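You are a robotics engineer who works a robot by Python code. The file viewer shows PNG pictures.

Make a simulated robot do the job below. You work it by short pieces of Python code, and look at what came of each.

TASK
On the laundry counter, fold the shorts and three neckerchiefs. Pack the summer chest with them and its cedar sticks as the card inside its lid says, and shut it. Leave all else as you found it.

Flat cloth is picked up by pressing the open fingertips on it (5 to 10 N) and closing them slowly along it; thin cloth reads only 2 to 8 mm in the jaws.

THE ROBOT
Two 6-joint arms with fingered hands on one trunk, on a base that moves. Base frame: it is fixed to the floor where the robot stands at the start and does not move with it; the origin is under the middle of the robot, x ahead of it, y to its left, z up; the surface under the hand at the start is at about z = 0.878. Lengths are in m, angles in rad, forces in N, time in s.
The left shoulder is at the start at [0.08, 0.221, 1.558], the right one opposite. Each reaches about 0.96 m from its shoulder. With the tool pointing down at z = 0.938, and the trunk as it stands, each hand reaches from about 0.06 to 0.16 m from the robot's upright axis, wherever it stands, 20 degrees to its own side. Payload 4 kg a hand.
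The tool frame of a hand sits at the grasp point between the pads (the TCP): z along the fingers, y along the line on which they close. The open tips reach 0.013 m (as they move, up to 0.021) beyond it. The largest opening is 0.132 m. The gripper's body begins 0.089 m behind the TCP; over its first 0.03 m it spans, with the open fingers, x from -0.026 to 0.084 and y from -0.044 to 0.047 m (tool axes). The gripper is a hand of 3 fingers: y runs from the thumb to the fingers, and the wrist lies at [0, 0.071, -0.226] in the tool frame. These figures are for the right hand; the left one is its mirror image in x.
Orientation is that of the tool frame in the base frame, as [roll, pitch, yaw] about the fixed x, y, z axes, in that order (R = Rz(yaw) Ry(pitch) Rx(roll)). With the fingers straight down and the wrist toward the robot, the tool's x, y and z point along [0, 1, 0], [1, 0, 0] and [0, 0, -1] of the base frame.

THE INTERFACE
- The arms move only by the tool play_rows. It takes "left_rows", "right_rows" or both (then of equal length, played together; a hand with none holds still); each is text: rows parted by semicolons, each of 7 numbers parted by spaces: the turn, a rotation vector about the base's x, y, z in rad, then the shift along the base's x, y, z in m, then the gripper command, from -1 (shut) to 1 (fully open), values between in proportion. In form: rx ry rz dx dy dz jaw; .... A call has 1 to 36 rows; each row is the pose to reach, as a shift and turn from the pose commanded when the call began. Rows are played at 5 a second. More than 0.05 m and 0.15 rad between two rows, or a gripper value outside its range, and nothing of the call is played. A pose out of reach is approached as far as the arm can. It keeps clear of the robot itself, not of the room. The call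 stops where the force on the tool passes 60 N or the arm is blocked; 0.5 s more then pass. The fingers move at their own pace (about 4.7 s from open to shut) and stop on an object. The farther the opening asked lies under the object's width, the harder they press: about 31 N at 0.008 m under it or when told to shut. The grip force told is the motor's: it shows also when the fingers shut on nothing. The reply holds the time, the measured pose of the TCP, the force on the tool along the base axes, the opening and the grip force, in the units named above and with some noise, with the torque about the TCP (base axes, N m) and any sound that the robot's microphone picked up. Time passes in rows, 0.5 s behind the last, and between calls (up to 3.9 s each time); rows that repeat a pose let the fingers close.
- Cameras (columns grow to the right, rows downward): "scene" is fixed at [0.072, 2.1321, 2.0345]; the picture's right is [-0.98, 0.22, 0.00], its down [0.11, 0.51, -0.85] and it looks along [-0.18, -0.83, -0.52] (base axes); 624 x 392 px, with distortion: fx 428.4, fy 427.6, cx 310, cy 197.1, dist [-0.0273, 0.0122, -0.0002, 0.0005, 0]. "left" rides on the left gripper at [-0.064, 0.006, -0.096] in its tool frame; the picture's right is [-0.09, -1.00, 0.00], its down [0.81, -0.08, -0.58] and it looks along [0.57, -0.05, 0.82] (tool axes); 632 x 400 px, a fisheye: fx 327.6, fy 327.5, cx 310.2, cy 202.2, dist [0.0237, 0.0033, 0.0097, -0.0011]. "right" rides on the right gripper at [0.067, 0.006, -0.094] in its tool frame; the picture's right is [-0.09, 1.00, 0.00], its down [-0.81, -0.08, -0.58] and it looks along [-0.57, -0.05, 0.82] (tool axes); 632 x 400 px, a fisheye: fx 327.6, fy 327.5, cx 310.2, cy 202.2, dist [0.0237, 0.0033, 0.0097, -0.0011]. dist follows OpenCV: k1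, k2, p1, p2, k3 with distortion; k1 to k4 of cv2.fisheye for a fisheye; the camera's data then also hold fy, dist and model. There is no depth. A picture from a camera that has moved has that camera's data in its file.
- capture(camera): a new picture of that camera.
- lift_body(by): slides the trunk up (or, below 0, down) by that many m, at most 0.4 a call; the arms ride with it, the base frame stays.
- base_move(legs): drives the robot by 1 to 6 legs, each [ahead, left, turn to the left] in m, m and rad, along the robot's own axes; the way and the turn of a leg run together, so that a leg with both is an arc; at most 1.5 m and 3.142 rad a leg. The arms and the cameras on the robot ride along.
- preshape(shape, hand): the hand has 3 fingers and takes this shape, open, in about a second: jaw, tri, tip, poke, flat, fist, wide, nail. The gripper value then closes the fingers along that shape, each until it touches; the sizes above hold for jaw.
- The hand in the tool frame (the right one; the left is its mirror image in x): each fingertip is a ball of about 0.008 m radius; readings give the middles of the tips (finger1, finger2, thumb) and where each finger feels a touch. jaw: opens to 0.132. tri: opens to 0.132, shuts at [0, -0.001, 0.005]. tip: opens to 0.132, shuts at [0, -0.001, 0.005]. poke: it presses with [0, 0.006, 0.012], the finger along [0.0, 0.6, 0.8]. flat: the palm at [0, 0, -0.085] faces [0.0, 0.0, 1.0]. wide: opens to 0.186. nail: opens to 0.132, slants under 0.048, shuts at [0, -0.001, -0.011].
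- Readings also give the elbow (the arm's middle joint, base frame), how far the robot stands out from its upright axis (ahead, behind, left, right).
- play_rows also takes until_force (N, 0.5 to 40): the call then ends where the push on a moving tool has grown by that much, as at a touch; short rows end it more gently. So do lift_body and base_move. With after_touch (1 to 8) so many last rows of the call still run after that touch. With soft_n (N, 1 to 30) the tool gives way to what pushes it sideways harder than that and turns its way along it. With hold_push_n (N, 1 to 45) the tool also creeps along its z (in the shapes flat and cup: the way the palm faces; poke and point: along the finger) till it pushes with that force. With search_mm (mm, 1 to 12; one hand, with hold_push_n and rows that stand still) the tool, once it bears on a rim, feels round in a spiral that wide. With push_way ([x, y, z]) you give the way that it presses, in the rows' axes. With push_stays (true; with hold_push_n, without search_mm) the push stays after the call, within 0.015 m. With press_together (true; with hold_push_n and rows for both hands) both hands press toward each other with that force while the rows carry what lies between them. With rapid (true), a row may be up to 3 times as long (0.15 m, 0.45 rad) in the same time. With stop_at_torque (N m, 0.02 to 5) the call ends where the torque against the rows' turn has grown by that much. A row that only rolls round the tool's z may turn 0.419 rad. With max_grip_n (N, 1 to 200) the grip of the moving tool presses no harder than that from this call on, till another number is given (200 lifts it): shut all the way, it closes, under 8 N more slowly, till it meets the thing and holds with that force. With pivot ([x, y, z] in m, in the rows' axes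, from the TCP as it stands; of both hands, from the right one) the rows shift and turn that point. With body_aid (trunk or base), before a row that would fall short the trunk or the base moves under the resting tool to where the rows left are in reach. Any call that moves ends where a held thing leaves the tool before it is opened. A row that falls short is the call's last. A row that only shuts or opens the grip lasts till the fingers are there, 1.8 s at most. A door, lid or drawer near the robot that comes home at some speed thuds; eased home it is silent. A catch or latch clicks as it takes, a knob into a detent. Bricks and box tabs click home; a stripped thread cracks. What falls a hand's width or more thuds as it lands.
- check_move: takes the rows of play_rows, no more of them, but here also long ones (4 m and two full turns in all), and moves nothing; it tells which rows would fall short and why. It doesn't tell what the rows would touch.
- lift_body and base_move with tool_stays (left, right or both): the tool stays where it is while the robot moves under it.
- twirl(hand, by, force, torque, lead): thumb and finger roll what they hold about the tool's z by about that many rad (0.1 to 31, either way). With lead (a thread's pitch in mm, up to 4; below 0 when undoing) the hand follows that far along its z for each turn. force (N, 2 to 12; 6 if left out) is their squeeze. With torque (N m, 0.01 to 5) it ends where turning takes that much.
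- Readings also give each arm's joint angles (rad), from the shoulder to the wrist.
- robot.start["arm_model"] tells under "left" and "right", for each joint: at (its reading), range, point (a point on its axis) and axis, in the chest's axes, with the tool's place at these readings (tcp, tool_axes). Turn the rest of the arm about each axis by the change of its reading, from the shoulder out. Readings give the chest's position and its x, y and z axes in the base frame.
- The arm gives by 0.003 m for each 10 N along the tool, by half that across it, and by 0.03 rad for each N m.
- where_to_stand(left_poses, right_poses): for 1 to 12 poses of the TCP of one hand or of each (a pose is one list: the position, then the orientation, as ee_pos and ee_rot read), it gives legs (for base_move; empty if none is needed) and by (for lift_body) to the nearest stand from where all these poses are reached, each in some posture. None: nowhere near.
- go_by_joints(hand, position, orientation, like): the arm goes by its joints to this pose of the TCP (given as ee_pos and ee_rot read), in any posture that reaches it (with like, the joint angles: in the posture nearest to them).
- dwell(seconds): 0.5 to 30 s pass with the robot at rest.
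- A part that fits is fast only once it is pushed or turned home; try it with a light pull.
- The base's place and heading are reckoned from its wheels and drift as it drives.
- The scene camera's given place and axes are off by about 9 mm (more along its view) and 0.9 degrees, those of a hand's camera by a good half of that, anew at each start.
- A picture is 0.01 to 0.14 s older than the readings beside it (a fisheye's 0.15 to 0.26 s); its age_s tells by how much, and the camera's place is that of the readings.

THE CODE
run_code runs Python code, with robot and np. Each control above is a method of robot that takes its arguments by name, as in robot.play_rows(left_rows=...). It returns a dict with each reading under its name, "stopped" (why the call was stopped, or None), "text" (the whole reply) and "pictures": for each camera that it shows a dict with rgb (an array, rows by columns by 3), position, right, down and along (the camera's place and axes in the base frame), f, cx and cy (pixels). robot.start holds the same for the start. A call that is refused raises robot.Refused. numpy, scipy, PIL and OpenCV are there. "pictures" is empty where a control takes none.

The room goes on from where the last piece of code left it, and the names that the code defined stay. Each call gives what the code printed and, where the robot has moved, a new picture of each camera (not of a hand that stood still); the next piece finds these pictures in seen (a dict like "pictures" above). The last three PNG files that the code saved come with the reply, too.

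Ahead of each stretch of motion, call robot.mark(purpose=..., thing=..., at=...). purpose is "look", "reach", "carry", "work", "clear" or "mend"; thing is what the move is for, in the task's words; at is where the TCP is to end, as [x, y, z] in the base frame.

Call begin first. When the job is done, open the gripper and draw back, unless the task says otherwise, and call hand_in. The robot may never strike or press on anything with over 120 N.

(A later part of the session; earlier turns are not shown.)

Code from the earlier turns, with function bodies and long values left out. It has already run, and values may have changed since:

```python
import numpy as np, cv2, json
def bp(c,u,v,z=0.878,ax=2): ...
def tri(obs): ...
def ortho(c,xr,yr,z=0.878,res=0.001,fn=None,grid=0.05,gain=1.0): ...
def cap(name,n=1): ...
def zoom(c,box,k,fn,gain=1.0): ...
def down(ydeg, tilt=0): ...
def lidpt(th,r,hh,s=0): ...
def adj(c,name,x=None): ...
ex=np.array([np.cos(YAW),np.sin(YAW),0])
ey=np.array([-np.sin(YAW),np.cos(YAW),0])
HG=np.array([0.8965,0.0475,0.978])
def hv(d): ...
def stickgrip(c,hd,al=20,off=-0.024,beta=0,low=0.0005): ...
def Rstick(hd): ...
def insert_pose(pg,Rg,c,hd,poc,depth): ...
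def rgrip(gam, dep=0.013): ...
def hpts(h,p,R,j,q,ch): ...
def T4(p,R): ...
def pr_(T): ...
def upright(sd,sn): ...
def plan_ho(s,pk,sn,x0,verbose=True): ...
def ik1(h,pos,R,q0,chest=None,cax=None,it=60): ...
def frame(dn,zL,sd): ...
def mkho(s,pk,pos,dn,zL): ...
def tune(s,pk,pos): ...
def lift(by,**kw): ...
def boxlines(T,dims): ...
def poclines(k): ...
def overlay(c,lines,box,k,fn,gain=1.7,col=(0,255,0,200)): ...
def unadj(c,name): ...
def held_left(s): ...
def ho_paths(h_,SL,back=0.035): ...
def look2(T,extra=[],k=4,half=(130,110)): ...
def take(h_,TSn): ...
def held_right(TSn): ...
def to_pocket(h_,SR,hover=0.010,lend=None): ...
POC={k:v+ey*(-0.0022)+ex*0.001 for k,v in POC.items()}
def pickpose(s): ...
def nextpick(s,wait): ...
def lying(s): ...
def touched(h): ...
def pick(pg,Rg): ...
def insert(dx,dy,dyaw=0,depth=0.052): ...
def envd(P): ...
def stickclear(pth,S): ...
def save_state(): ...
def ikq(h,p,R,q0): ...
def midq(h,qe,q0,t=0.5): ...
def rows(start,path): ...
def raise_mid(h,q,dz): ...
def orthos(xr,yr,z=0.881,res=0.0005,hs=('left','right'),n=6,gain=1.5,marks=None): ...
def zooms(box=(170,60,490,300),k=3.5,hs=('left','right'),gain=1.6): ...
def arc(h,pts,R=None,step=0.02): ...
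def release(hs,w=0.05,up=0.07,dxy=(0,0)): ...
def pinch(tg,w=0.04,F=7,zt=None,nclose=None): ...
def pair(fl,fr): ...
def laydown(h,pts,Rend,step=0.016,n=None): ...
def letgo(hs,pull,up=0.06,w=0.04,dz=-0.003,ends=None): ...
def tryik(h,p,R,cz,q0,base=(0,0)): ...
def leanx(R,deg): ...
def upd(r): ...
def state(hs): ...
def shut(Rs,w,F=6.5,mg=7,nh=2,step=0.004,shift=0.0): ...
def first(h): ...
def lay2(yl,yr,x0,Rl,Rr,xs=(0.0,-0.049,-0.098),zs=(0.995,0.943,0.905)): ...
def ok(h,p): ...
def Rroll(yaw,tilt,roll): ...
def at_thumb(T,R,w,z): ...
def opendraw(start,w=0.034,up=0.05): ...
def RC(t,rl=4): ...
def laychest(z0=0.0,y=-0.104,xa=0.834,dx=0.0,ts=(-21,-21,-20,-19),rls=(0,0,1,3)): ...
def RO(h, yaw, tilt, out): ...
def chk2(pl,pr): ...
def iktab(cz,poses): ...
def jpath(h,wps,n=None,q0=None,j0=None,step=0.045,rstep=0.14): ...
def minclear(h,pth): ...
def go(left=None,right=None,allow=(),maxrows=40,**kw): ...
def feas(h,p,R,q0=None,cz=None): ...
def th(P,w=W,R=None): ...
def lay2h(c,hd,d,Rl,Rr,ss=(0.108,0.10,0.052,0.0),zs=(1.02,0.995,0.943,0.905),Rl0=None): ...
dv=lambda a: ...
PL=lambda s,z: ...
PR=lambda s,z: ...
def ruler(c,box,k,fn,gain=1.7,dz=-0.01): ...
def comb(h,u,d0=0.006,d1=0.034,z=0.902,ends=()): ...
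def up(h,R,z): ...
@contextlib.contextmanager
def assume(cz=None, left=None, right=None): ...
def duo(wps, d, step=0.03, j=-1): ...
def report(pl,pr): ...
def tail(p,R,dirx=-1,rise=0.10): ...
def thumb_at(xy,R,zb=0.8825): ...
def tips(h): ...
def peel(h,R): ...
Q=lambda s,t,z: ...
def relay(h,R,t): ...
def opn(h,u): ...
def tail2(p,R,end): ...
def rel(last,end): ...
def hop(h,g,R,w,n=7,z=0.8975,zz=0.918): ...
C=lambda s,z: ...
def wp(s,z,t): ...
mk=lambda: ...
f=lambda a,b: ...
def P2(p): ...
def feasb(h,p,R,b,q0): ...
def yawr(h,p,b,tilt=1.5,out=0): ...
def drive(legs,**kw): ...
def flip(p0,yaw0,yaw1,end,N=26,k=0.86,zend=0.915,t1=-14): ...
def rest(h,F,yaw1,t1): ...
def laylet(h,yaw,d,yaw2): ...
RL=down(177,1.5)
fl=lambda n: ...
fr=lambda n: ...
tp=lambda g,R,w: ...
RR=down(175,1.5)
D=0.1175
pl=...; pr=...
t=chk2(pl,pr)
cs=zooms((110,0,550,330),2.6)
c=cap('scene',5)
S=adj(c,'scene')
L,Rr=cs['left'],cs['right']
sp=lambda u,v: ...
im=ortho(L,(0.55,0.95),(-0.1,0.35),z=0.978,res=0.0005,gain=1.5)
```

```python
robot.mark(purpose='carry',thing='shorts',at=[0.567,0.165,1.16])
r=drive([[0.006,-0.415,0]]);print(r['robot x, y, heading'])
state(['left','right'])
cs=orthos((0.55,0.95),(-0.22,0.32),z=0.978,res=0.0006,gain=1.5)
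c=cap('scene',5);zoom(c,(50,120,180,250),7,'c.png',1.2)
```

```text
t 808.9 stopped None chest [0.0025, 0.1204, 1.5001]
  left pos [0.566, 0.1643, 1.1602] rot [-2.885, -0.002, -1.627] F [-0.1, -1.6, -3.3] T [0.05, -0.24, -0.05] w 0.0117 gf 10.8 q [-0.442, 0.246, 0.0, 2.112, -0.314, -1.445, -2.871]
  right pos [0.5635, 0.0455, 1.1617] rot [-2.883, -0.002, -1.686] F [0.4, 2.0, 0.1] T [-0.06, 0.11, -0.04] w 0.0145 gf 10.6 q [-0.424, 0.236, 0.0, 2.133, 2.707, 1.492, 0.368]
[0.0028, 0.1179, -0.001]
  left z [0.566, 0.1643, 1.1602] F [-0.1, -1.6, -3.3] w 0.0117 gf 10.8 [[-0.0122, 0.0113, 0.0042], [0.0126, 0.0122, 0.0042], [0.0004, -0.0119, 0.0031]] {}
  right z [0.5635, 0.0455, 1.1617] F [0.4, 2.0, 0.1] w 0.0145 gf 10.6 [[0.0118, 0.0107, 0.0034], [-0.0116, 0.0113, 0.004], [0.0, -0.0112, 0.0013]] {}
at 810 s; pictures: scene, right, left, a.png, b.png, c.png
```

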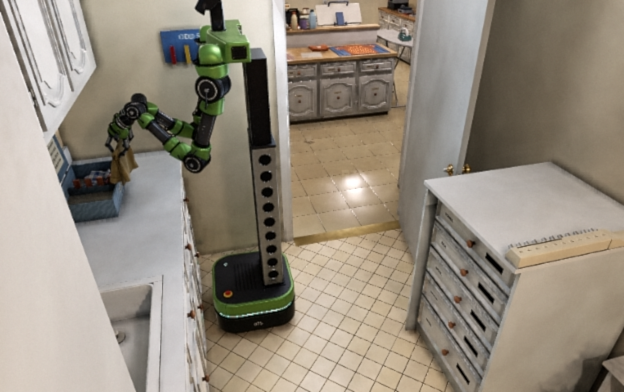

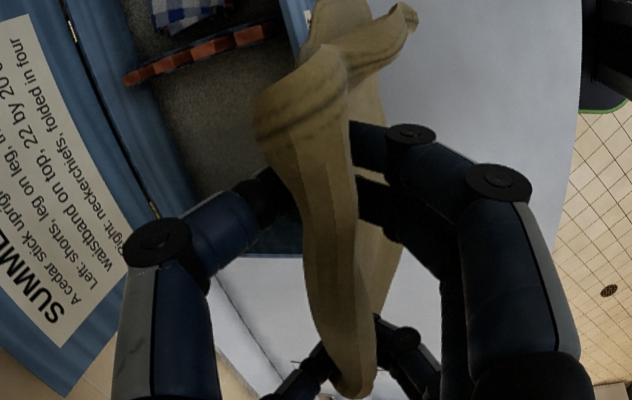

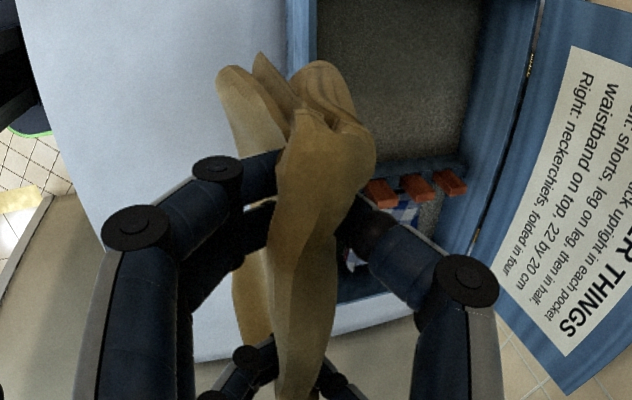

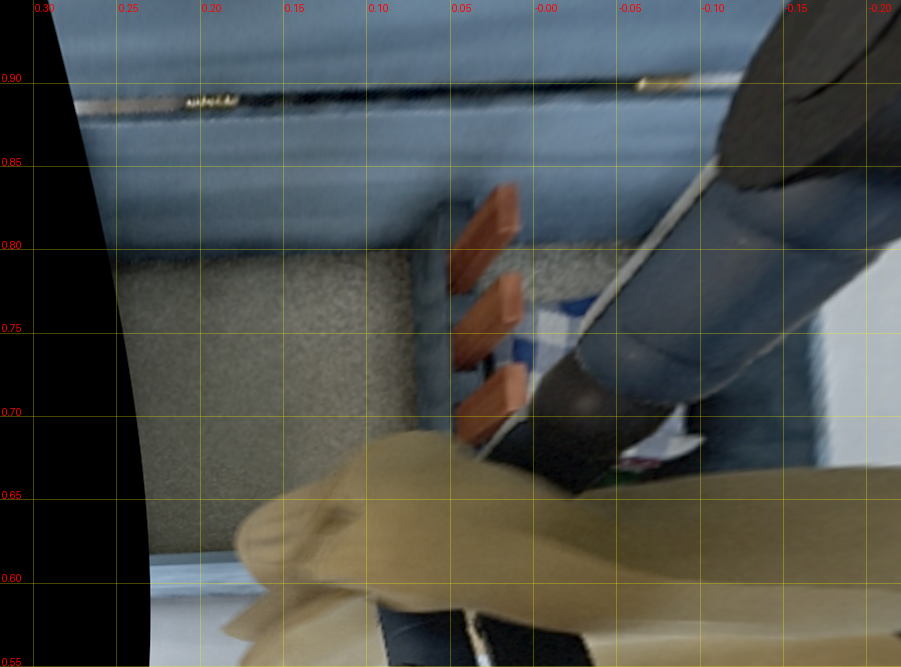

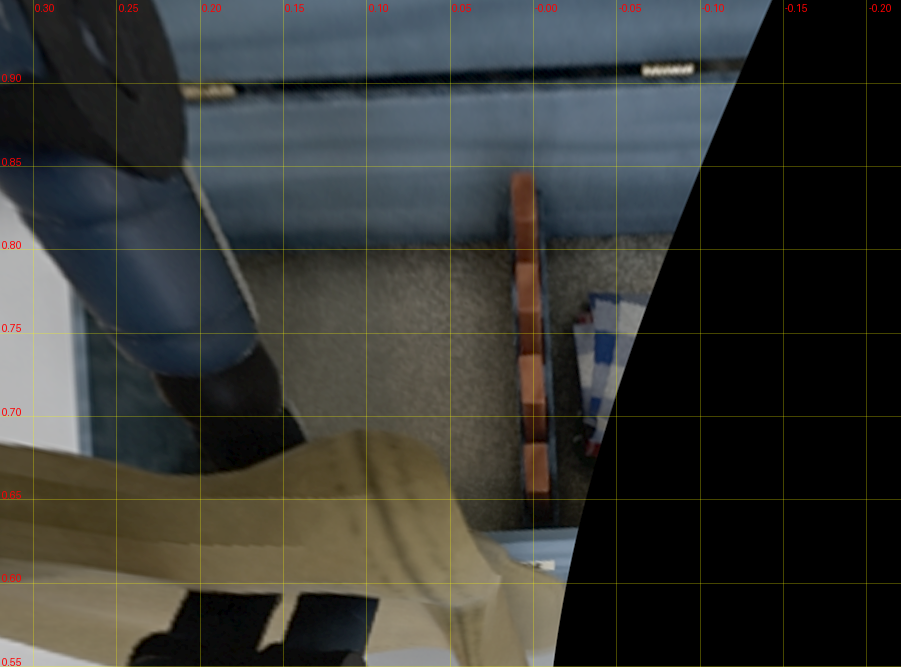

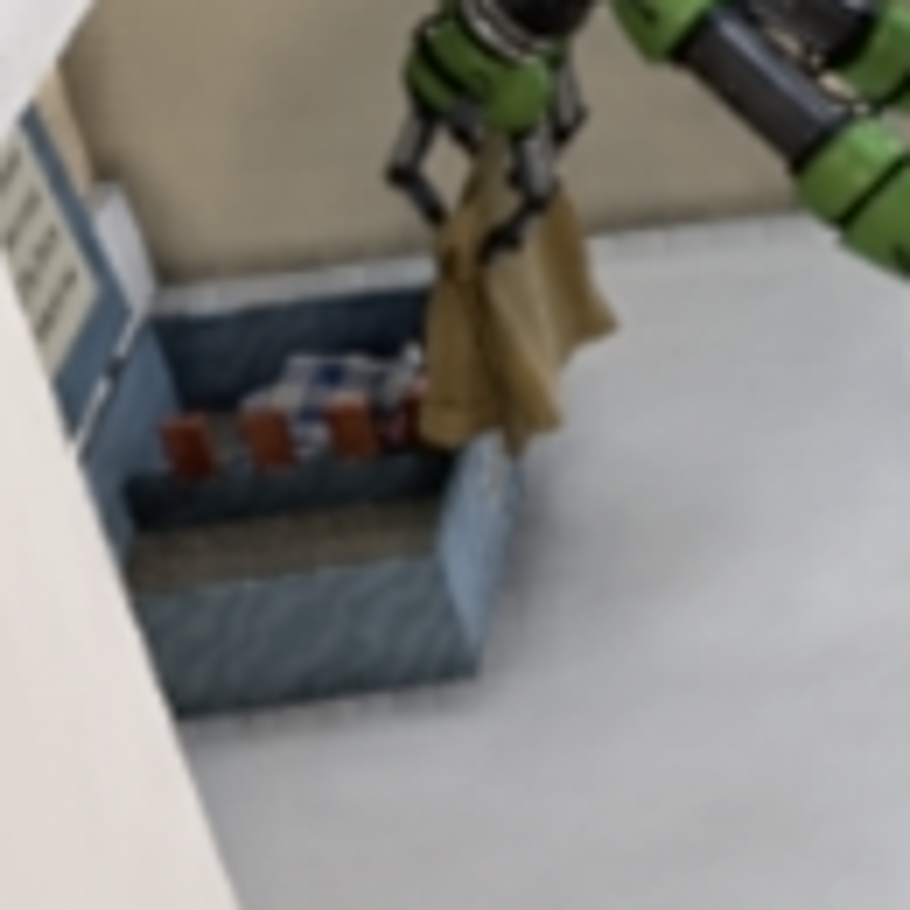

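```python
DR=np.array([0.0,0.009,0]);_envd3=envd
def envd(P): return _envd3(P-DR)
_lidpt0=lidpt
YC=0.15
def w3(x,z,t,hd=181,yl=180,yr=177,dy=0): return ((x,YC+dy+(x-0.78)*0.043,z),hd,down(yl,t),down(yr,t))
WA=[w3(0.66,1.168,-20,179,178,175,-0.002),w3(0.77,1.155,-26),w3(0.81,1.13,-29),w3(0.828,1.10,-33),w3(0.862,1.065,-38)]
pl,pr=duo(WA,D,step=0.025);report(pl,pr);print(chk2(pl,pr))
with assume(None,pl,pr):
    WB=[w3(0.856,1.038,-38),w3(0.82,1.017,-34),w3(0.778,0.988,-26),w3(0.748,0.957,-17),w3(0.732,0.925,-8)]
    ql,qr=duo(WB,D,step=0.014);report(ql,qr)
```

```text
left n 15 bad rows [] maxerr 0.0002 max dq 0.15 qend [-0.22  0.65  0.96 -0.71 -0.33 -2.42] q5 range -1.42 -0.33 wrist [0.45 0.18 1.2 ] [0.67 0.21 1.36]
     {'lid': 0.022}
right n 15 bad rows [] maxerr 0.0002 max dq 0.23 qend [-0.34  0.75  0.79  2.01  0.42  1.18] q5 range 0.42 1.47 wrist [0.45 0.07 1.2 ] [0.67 0.1  1.36]
     {'lid': 0.025}
   arms apart: (0.003, 13, (np.int64(13), np.int64(13)))
every row is in reach
left n 16 bad rows [] maxerr 0.0001 max dq 0.09 qend [-0.24  0.55  0.96 -0.28 -0.7  -2.77] q5 range -0.7 -0.29 wrist [0.61 0.21 1.14] [0.67 0.21 1.19]
     {'lid': 0.022}
right n 16 bad rows [] maxerr 0.0001 max dq 0.11 qend [-0.34  0.62  0.83  2.69  0.7   0.63] q5 range 0.4 0.7 wrist [0.61 0.09 1.14] [0.67 0.1  1.19]
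     {'lid': 0.025}
   arms apart: (0.003, 0, (np.int64(13), np.int64(13)))
at 810 s; pictures: scene
```

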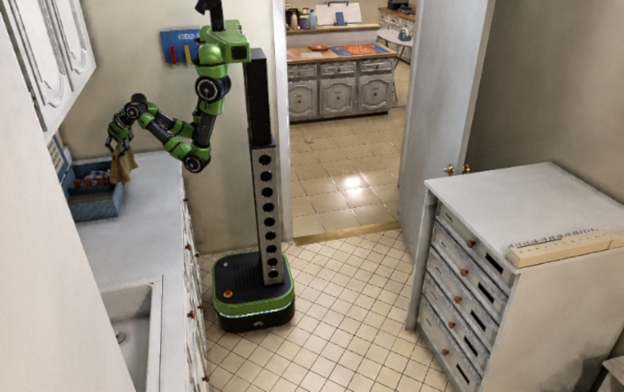

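```python
pl,pr=duo([WA[0],w3(0.76,1.16,-25),w3(0.80,1.14,-28)],D,step=0.025);t=chk2(pl,pr);print(t);assert 'every row' in t
robot.mark(purpose='carry',thing='shorts',at=[0.732,0.207,0.925])
go(pl,pr)
cs=zooms((110,0,550,330),2.6,gain=1.8)
c=cap('scene',5);zoom(c,(40,120,150,230),8,'c.png',1.3)
```

```text
every row is in reach
t 813.3 stopped None chest [0.0034, 0.1188, 1.5001]
  left pos [0.7989, 0.2081, 1.1403] rot [-2.655, -0.002, -1.57] F [-0.7, -0.4, -3.6] T [0.02, -0.42, -0.06] w 0.0117 gf 10.1 q [-0.236, 0.572, 0.0, 1.412, -0.3, -0.829, -2.845]
  right pos [0.8006, 0.0909, 1.1404] rot [-2.651, 0.005, -1.622] F [-0.2, 0.9, 0.1] T [-0.08, 0.04, -0.07] w 0.0145 gf 11.3 q [-0.349, 0.63, 0.0, 1.309, 2.637, 0.843, 0.511]
at 814 s; pictures: scene, right, left, a.png, b.png, c.png
```

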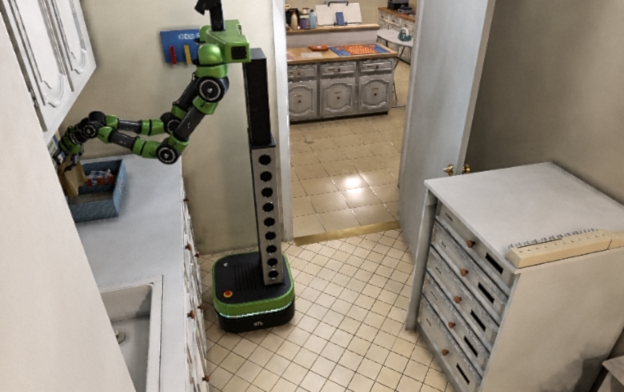

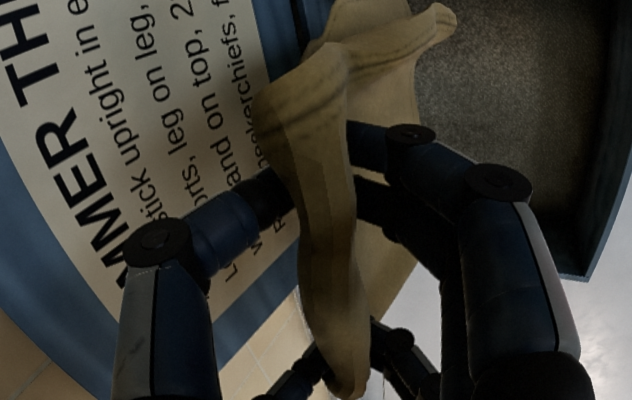

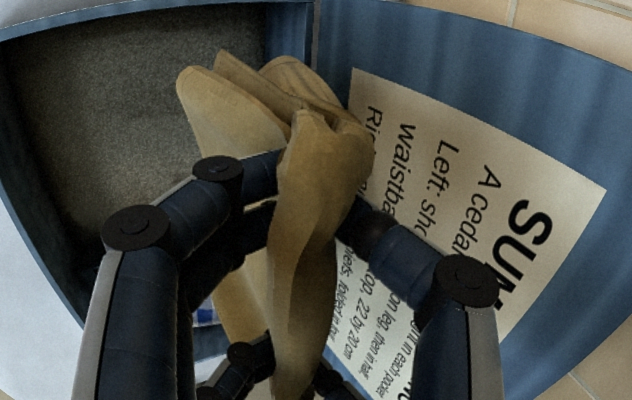

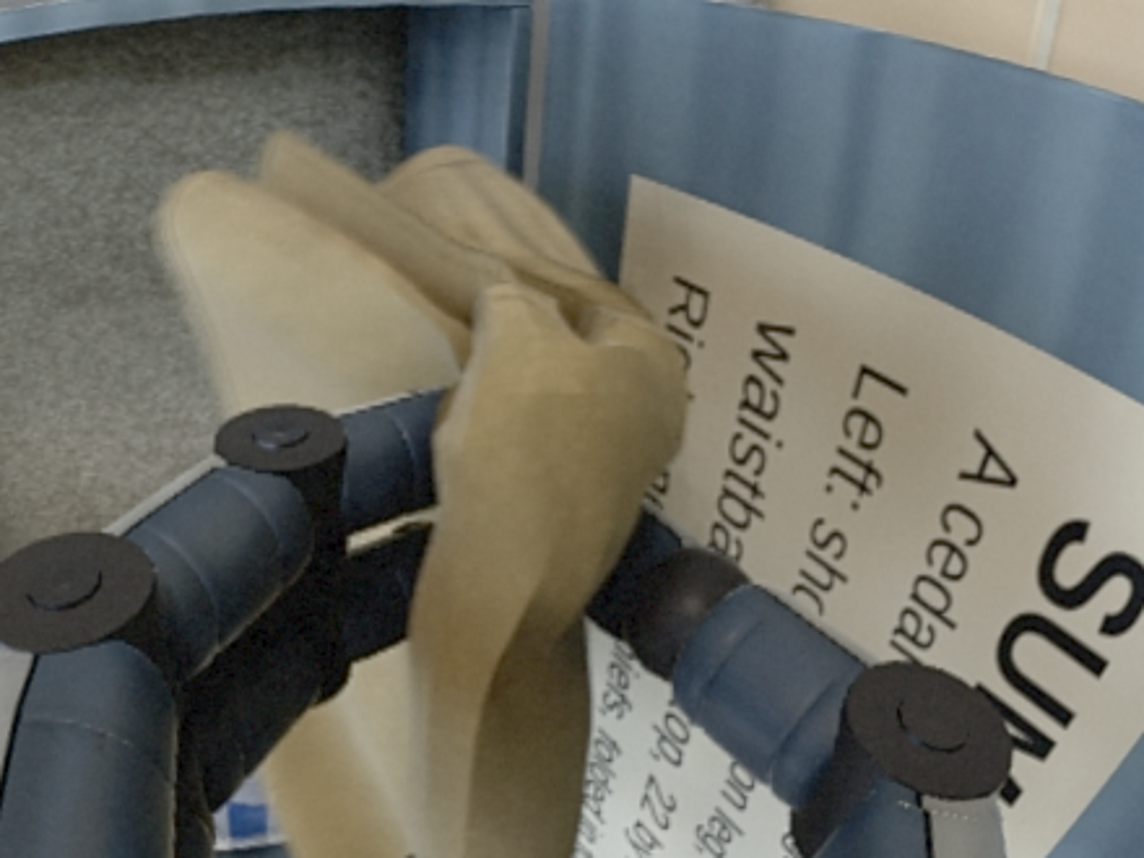

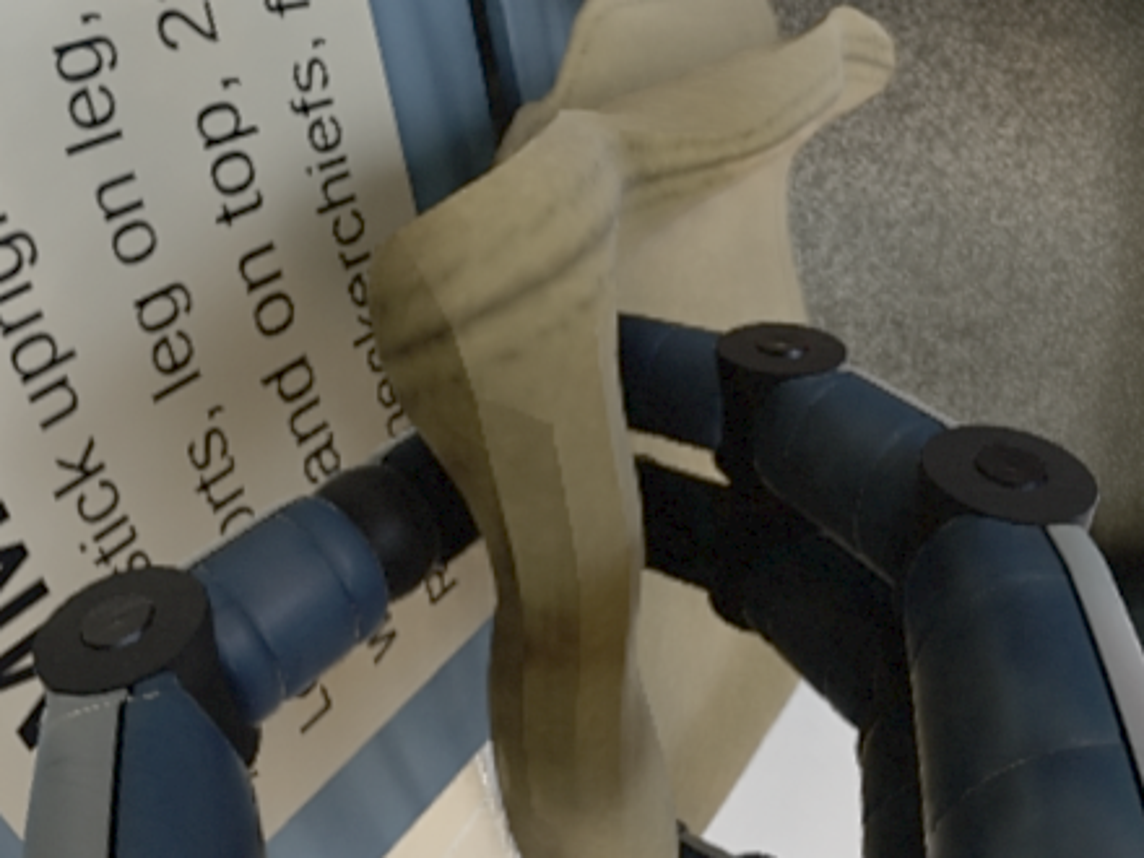

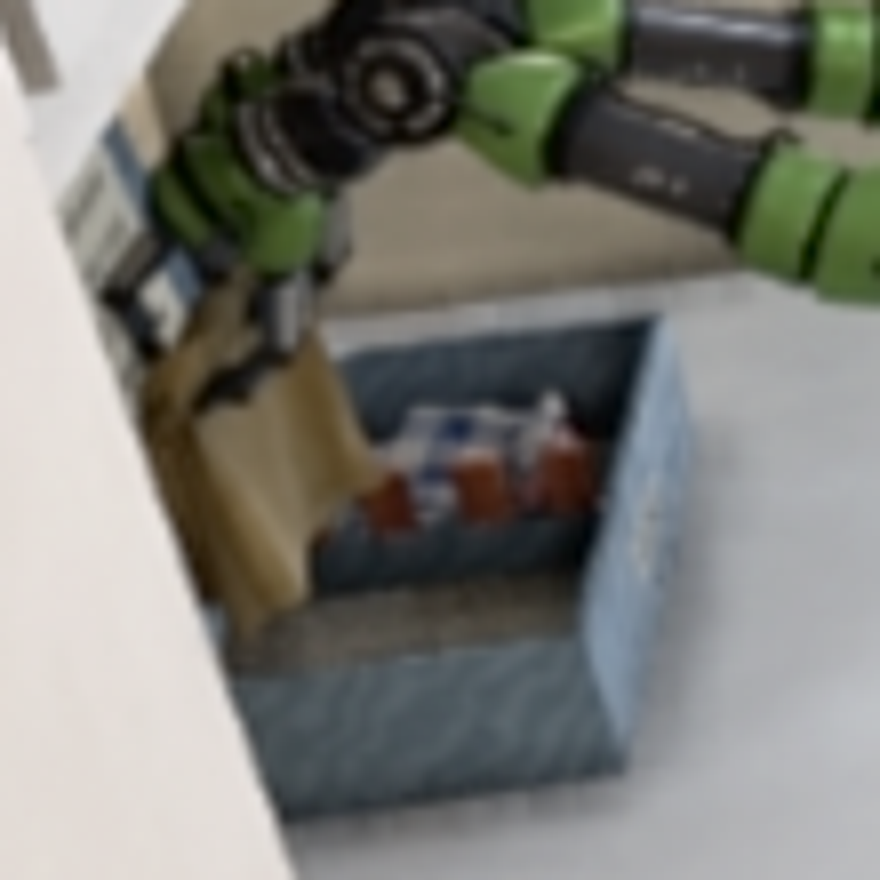

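```python
YC=0.152
pl,pr=duo([w3(0.812,1.112,-31),w3(0.838,1.085,-35),w3(0.868,1.062,-39)],D,step=0.012);report(pl,pr);t=chk2(pl,pr);print(t);assert 'every row' in t
go(pl,pr);state(['left','right'])
cs=zooms((110,0,550,330),2.6,gain=2.0)
c=cap('scene',5);zoom(c,(40,120,150,230),8,'c.png',1.3)
```

```text
left n 10 bad rows [] maxerr 0.0001 max dq 0.12 qend [-0.21  0.66  0.92 -0.78 -0.29 -2.34] q5 range -0.8 -0.29 wrist [0.63 0.21 1.19] [0.67 0.21 1.3 ]
     {'lid': 0.016}
right n 10 bad rows [] maxerr 0.0001 max dq 0.17 qend [-0.34  0.77  0.72  1.88  0.4   1.32] q5 range 0.4 0.82 wrist [0.63 0.1  1.19] [0.67 0.11 1.3 ]
     {'lid': 0.019}
   arms apart: (0.003, 7, (np.int64(13), np.int64(13)))
every row is in reach
t 819.7 stopped None chest [0.0036, 0.1189, 1.5001]
  left pos [0.8666, 0.2134, 1.0615] rot [-2.457, 0.001, -1.568] F [-1.0, -1.0, -3.8] T [0.04, -0.52, -0.04] w 0.0117 gf 10.5 q [-0.215, 0.651, 0.0, 0.937, -0.805, -0.297, -2.32]
  right pos [0.869, 0.0956, 1.0622] rot [-2.459, 0.004, -1.623] F [0.0, 1.4, 0.2] T [-0.07, 0.12, -0.1] w 0.0145 gf 11.3 q [-0.339, 0.759, 0.0, 0.747, 1.899, 0.407, 1.297]
  left z [0.8666, 0.2134, 1.0615] F [-1.0, -1.0, -3.8] w 0.0117 gf 10.5 [[-0.0122, 0.0113, 0.0042], [0.0113, 0.0106, 0.0042], [0.0004, -0.0119, 0.0031]] {}
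  right z [0.869, 0.0956, 1.0622] F [0.0, 1.4, 0.2] w 0.0145 gf 11.3 [[0.0118, 0.0107, 0.0034], [-0.0116, 0.0113, 0.004], [0.0, -0.0112, 0.0013]] {}
at 820 s; pictures: scene, right, left, a.png, b.png, c.png
```

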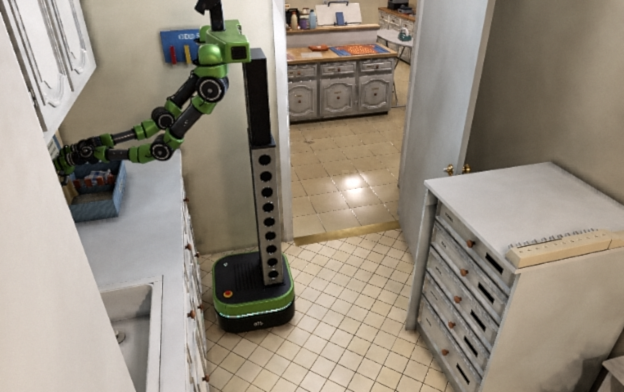

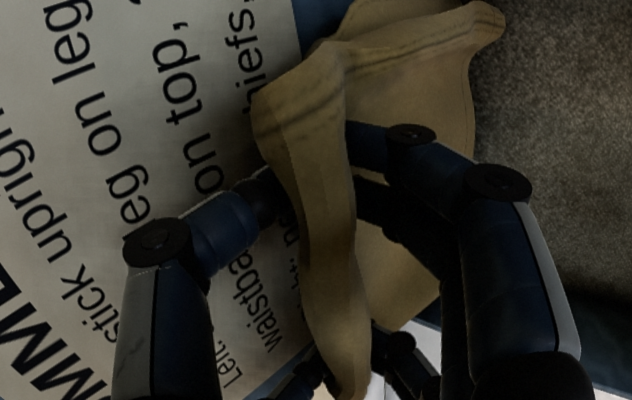

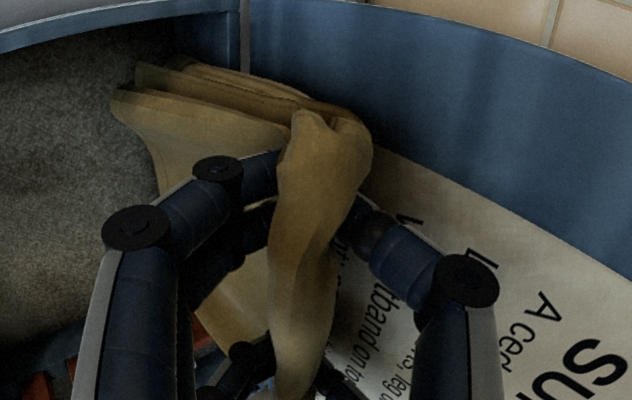

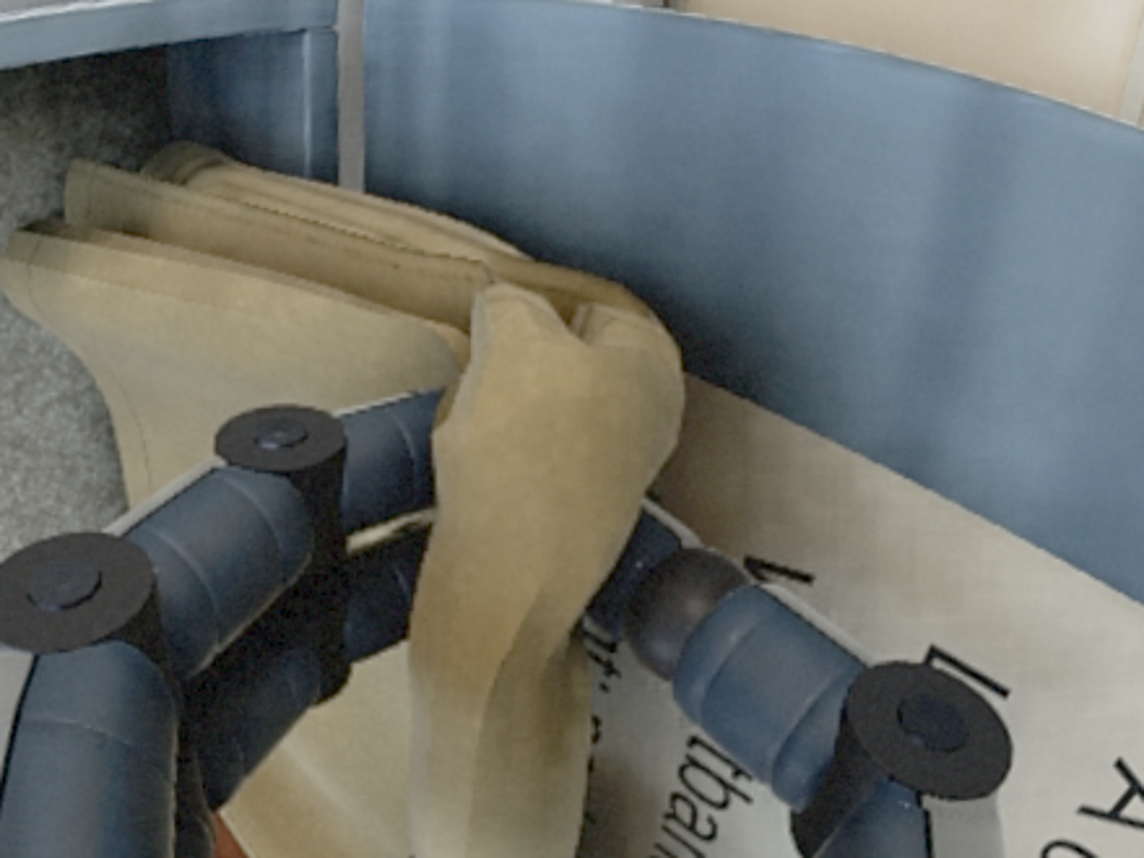

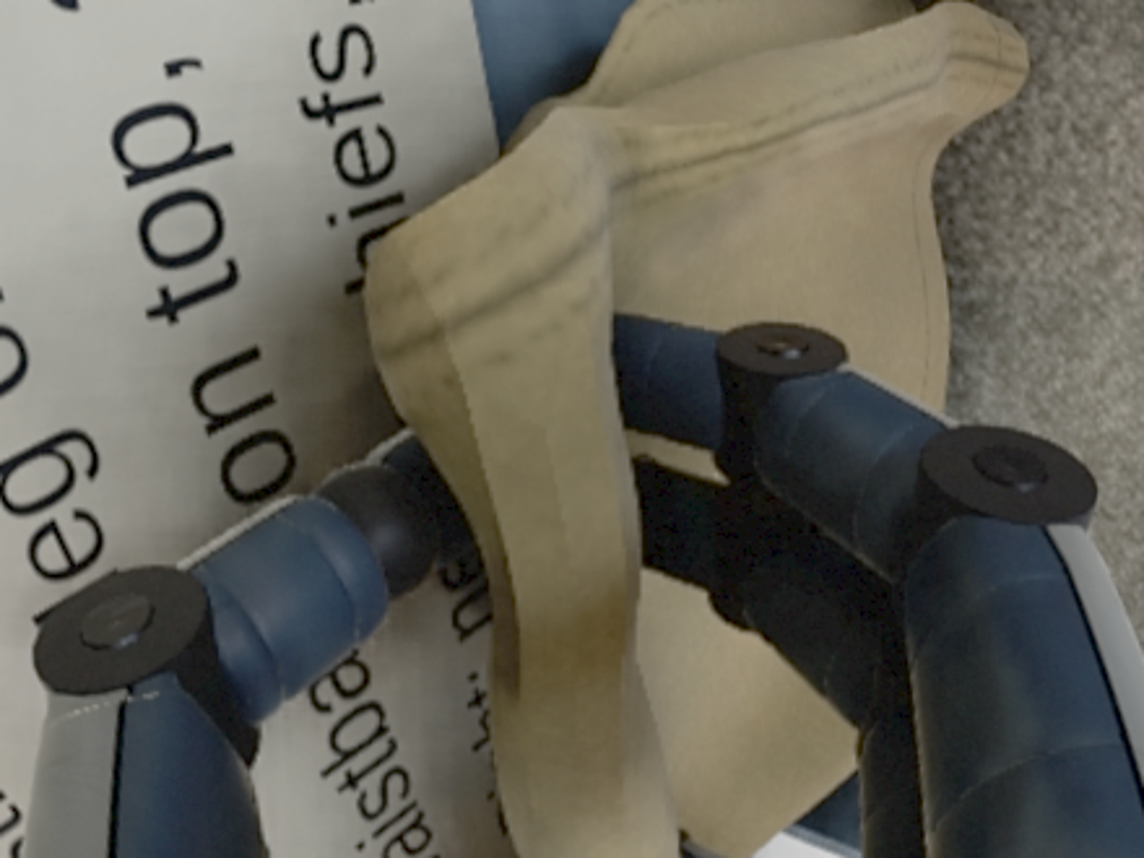

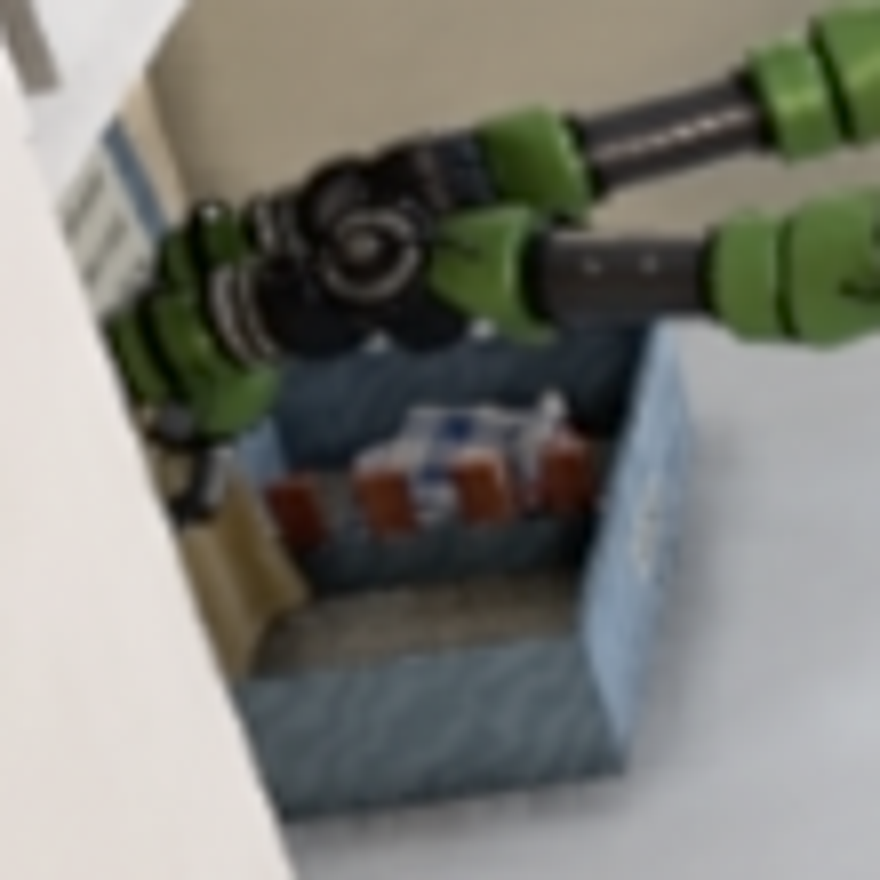

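```python
L,Rr=cs['left'],cs['right'];S=adj(c,'scene')
print(tri([(Rr,505,24),(S,40+310/8-0.5,120+592/8-0.5)]))
for z in (0.905,0.92): print(z,[np.round(bp(L,*uv,z=z),3).tolist() for uv in[(110,105),(137,62),(157,180)]],[np.round(bp(Rr,*uv,z=z),3).tolist() for uv in[(505,24),(474,130),(440,300)]])
print(np.round(bp(L,175,20,z=0.886),3),np.round(bp(L,238,14,z=0.978),3))
```

```text
(array([0.8308, 0.051 , 0.9145]), [0.0019668081109072803, 0.001959650336552228])
0.905 [[0.821, 0.216, 0.905], [0.843, 0.242, 0.905], [0.847, 0.148, 0.905]] [[0.834, 0.052, 0.905], [0.852, 0.131, 0.905], [0.858, 0.329, 0.905]]
0.92 [[0.82, 0.22, 0.92], [0.84, 0.244, 0.92], [0.844, 0.157, 0.92]] [[0.832, 0.051, 0.92], [0.848, 0.125, 0.92], [0.855, 0.31, 0.92]]
[0.877 0.266 0.886] [0.881 0.274 0.978]
at 820 s; pictures: none, as the robot has not moved
```

```python
pl,pr=duo([w3(0.863,1.044,-39),w3(0.846,1.031,-39),w3(0.82,1.022,-38),w3(0.79,1.005,-35),w3(0.768,0.985,-31)],D,step=0.012);report(pl,pr);t=chk2(pl,pr);print(t);assert 'every row' in t
go(pl,pr);state(['left','right'])
cs=zooms((110,0,550,330),2.6,gain=2.0)
c=cap('scene',5);zoom(c,(40,120,150,230),8,'c.png',1.3)
```

```text
left n 12 bad rows [] maxerr 0.0002 max dq 0.07 qend [-0.25  0.4   1.2  -0.58 -0.44 -2.52] q5 range -0.44 -0.27 wrist [0.59 0.21 1.14] [0.67 0.21 1.19]
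     {'lid': 0.016}
right n 12 bad rows [] maxerr 0.0001 max dq 0.08 qend [-0.38  0.49  1.07  2.24  0.53  0.98] q5 range 0.4 0.53 wrist [0.59 0.1  1.14] [0.67 0.11 1.19]
     {'lid': 0.019}
   arms apart: (0.003, 0, (np.int64(13), np.int64(13)))
every row is in reach
t 822.6 stopped None chest [0.003, 0.1187, 1.5001]
  left pos [0.7664, 0.2086, 0.9854] rot [-2.602, 0.007, -1.57] F [-0.5, -0.1, -3.2] T [-0.02, -0.43, -0.12] w 0.0117 gf 10.5 q [-0.257, 0.401, 0.0, 1.204, -0.593, -0.447, -2.515]
  right pos [0.7679, 0.0914, 0.9861] rot [-2.599, 0.004, -1.624] F [0.4, 1.2, 0.6] T [-0.08, 0.16, -0.09] w 0.0145 gf 11.0 q [-0.377, 0.476, 0.0, 1.089, 2.248, 0.531, 0.972]
  left z [0.7664, 0.2086, 0.9854] F [-0.5, -0.1, -3.2] w 0.0117 gf 10.5 [[-0.0122, 0.0113, 0.0042], [0.0113, 0.0106, 0.0042], [0.0004, -0.0119, 0.0031]] {}
  right z [0.7679, 0.0914, 0.9861] F [0.4, 1.2, 0.6] w 0.0145 gf 11.0 [[0.0118, 0.0107, 0.0034], [-0.0116, 0.0113, 0.004], [0.0, -0.0112, 0.0013]] {}
at 823 s; pictures: scene, right, left, a.png, b.png, c.png
```

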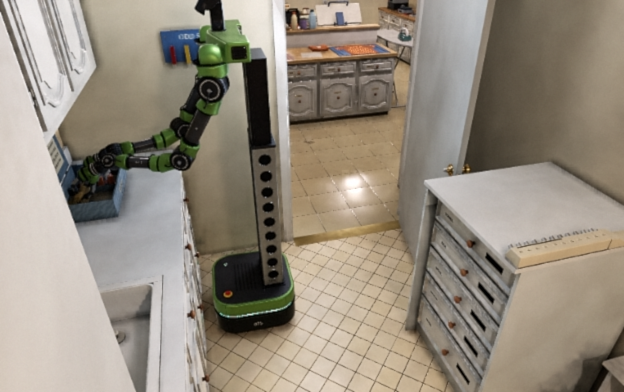

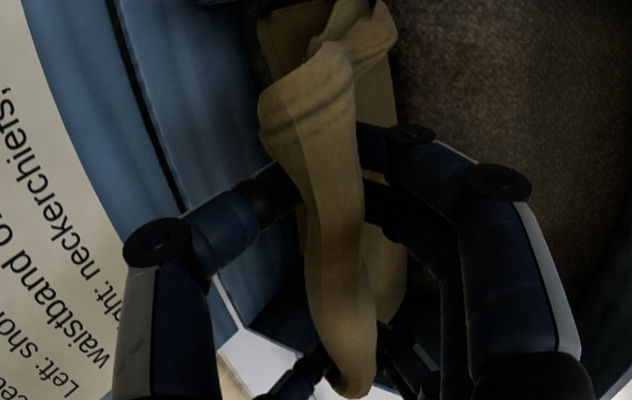

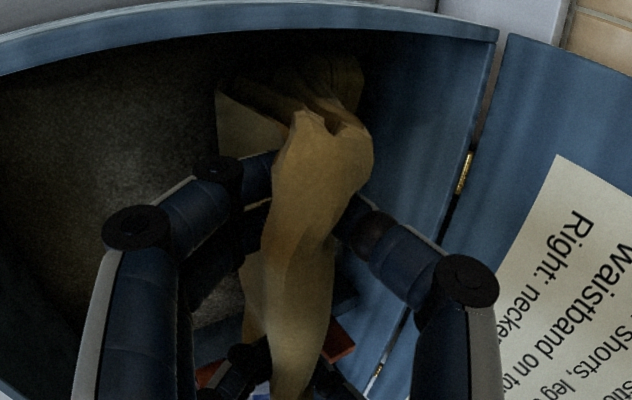

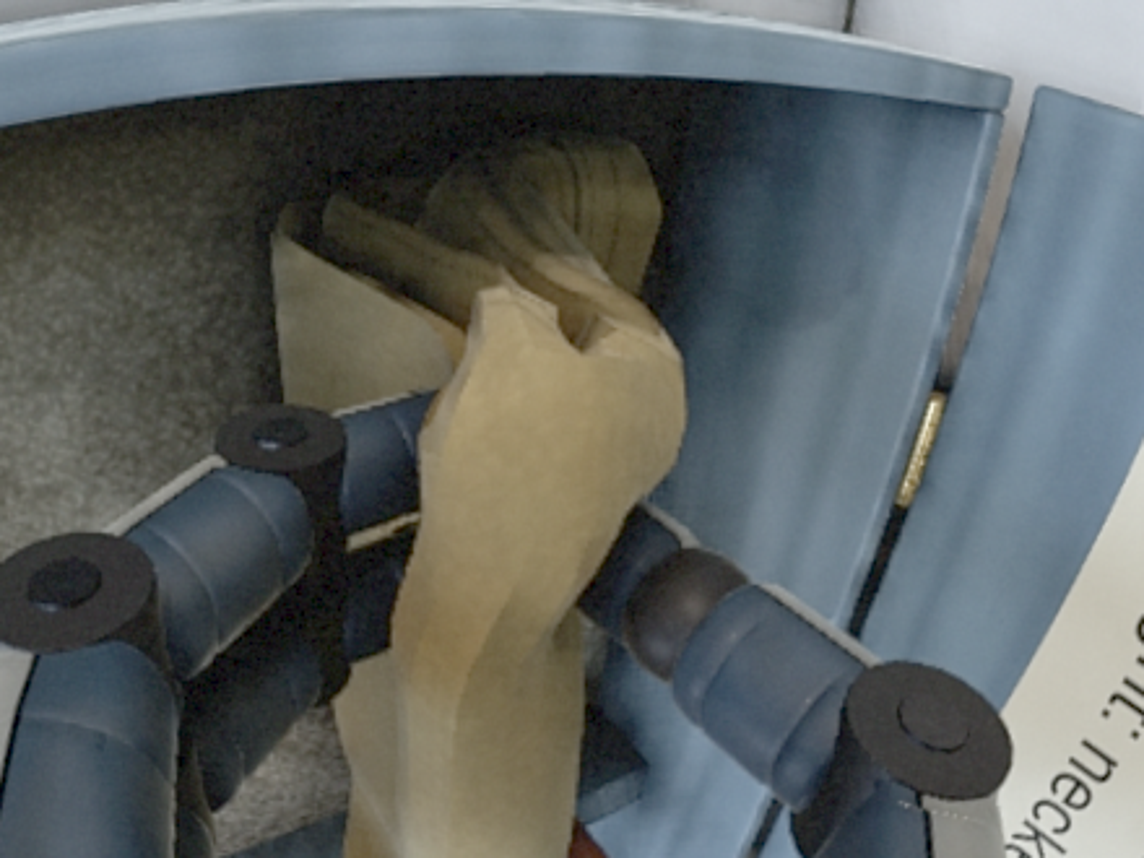

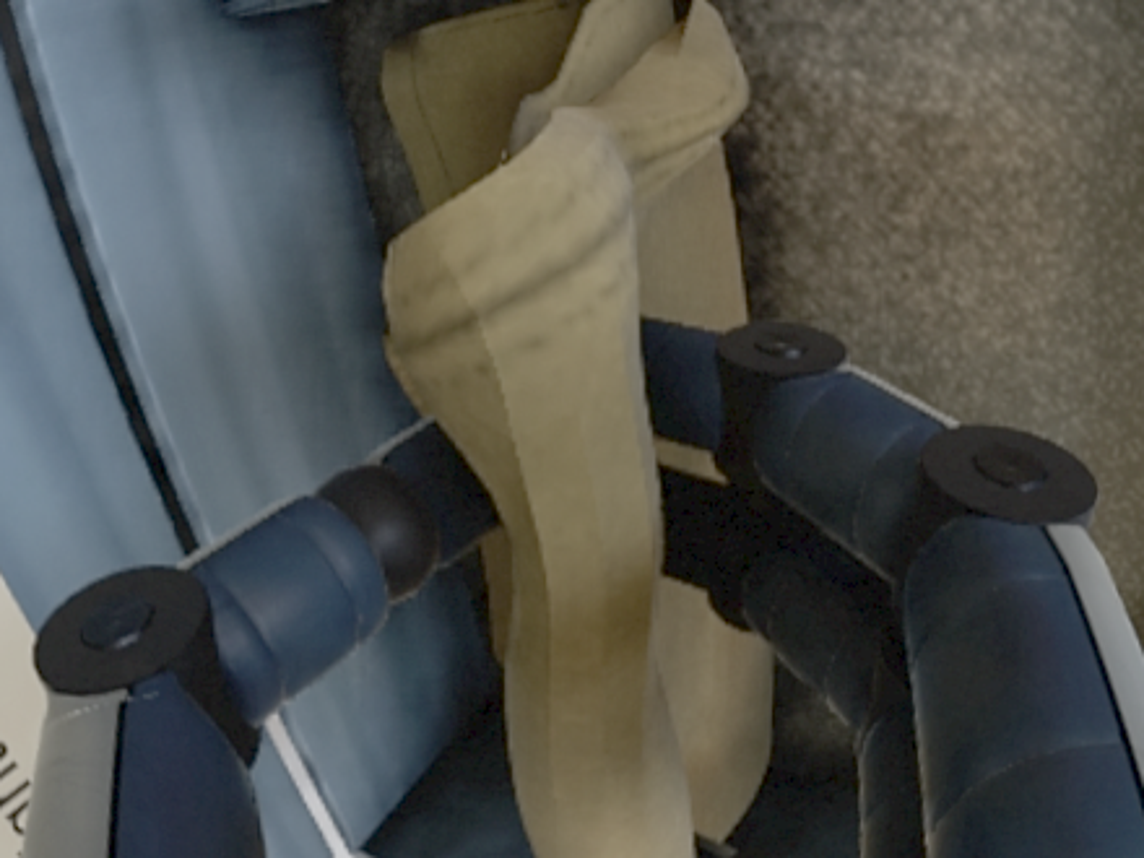

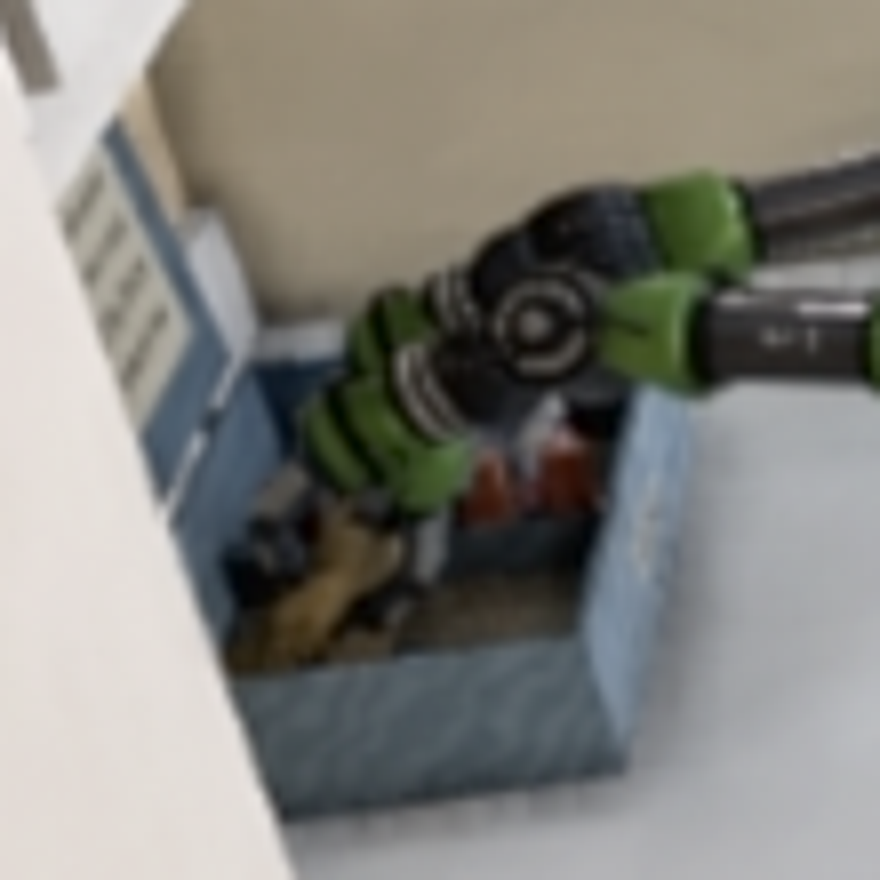

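```python
L,Rr=cs['left'],cs['right']
print(np.round(bp(Rr,257,20,z=0.897),3),np.round(bp(L,363,78,z=0.915),3),np.round(bp(L,215,92,z=0.897),3),np.round(bp(Rr,397,38,z=0.897),3))
pl,pr=duo([w3(0.745,0.958,-22),w3(0.724,0.926,-12)],D,step=0.012);report(pl,pr);t=chk2(pl,pr);print(t);assert 'every row' in t
go(pl,pr);state(['left','right'])
cs=zooms((110,0,550,330),2.6,gain=2.2)
c=cap('scene',5);zoom(c,(40,120,150,230),8,'c.png',1.3)
```

```text
[0.861 0.037 0.897] [0.844 0.235 0.915] [0.758 0.227 0.897] [0.767 0.055 0.897]
left n 8 bad rows [] maxerr 0.0002 max dq 0.05 qend [-0.24  0.46  1.07 -0.31 -0.67 -2.74] q5 range -0.67 -0.46 wrist [0.59 0.21 1.13] [0.61 0.21 1.14]
     {}
right n 8 bad rows [] maxerr 0.0001 max dq 0.07 qend [-0.36  0.54  0.94  2.62  0.69  0.68] q5 range 0.54 0.69 wrist [0.59 0.1  1.13] [0.61 0.1  1.14]
     {}
   arms apart: (0.004, 0, (np.int64(13), np.int64(13)))
every row is in reach
t 825.5 stopped None chest [0.003, 0.1188, 1.5001]
  left pos [0.7226, 0.2068, 0.9261] rot [-2.934, -0.002, -1.569] F [0.0, 0.0, -1.4] T [-0.01, -0.12, -0.07] w 0.012 gf 11.0 q [-0.248, 0.459, 0.0, 1.084, -0.316, -0.674, -2.737]
  right pos [0.7241, 0.0899, 0.9264] rot [-2.932, 0.003, -1.626] F [0.4, 0.6, 0.8] T [-0.05, 0.09, -0.01] w 0.0124 gf 10.8 q [-0.36, 0.532, 0.0, 0.963, 2.627, 0.698, 0.675]
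  left z [0.7226, 0.2068, 0.9261] F [0.0, 0.0, -1.4] w 0.012 gf 11.0 [[-0.0122, 0.0113, 0.0042], [0.0112, 0.0117, 0.0038], [0.0004, -0.0105, 0.0018]] {}
  right z [0.7241, 0.0899, 0.9264] F [0.4, 0.6, 0.8] w 0.0124 gf 10.8 [[0.0119, 0.0112, 0.0041], [-0.0113, 0.012, 0.0044], [0.0, -0.0098, 0.0018]] {}
at 826 s; pictures: scene, right, left, a.png, b.png, c.png
```

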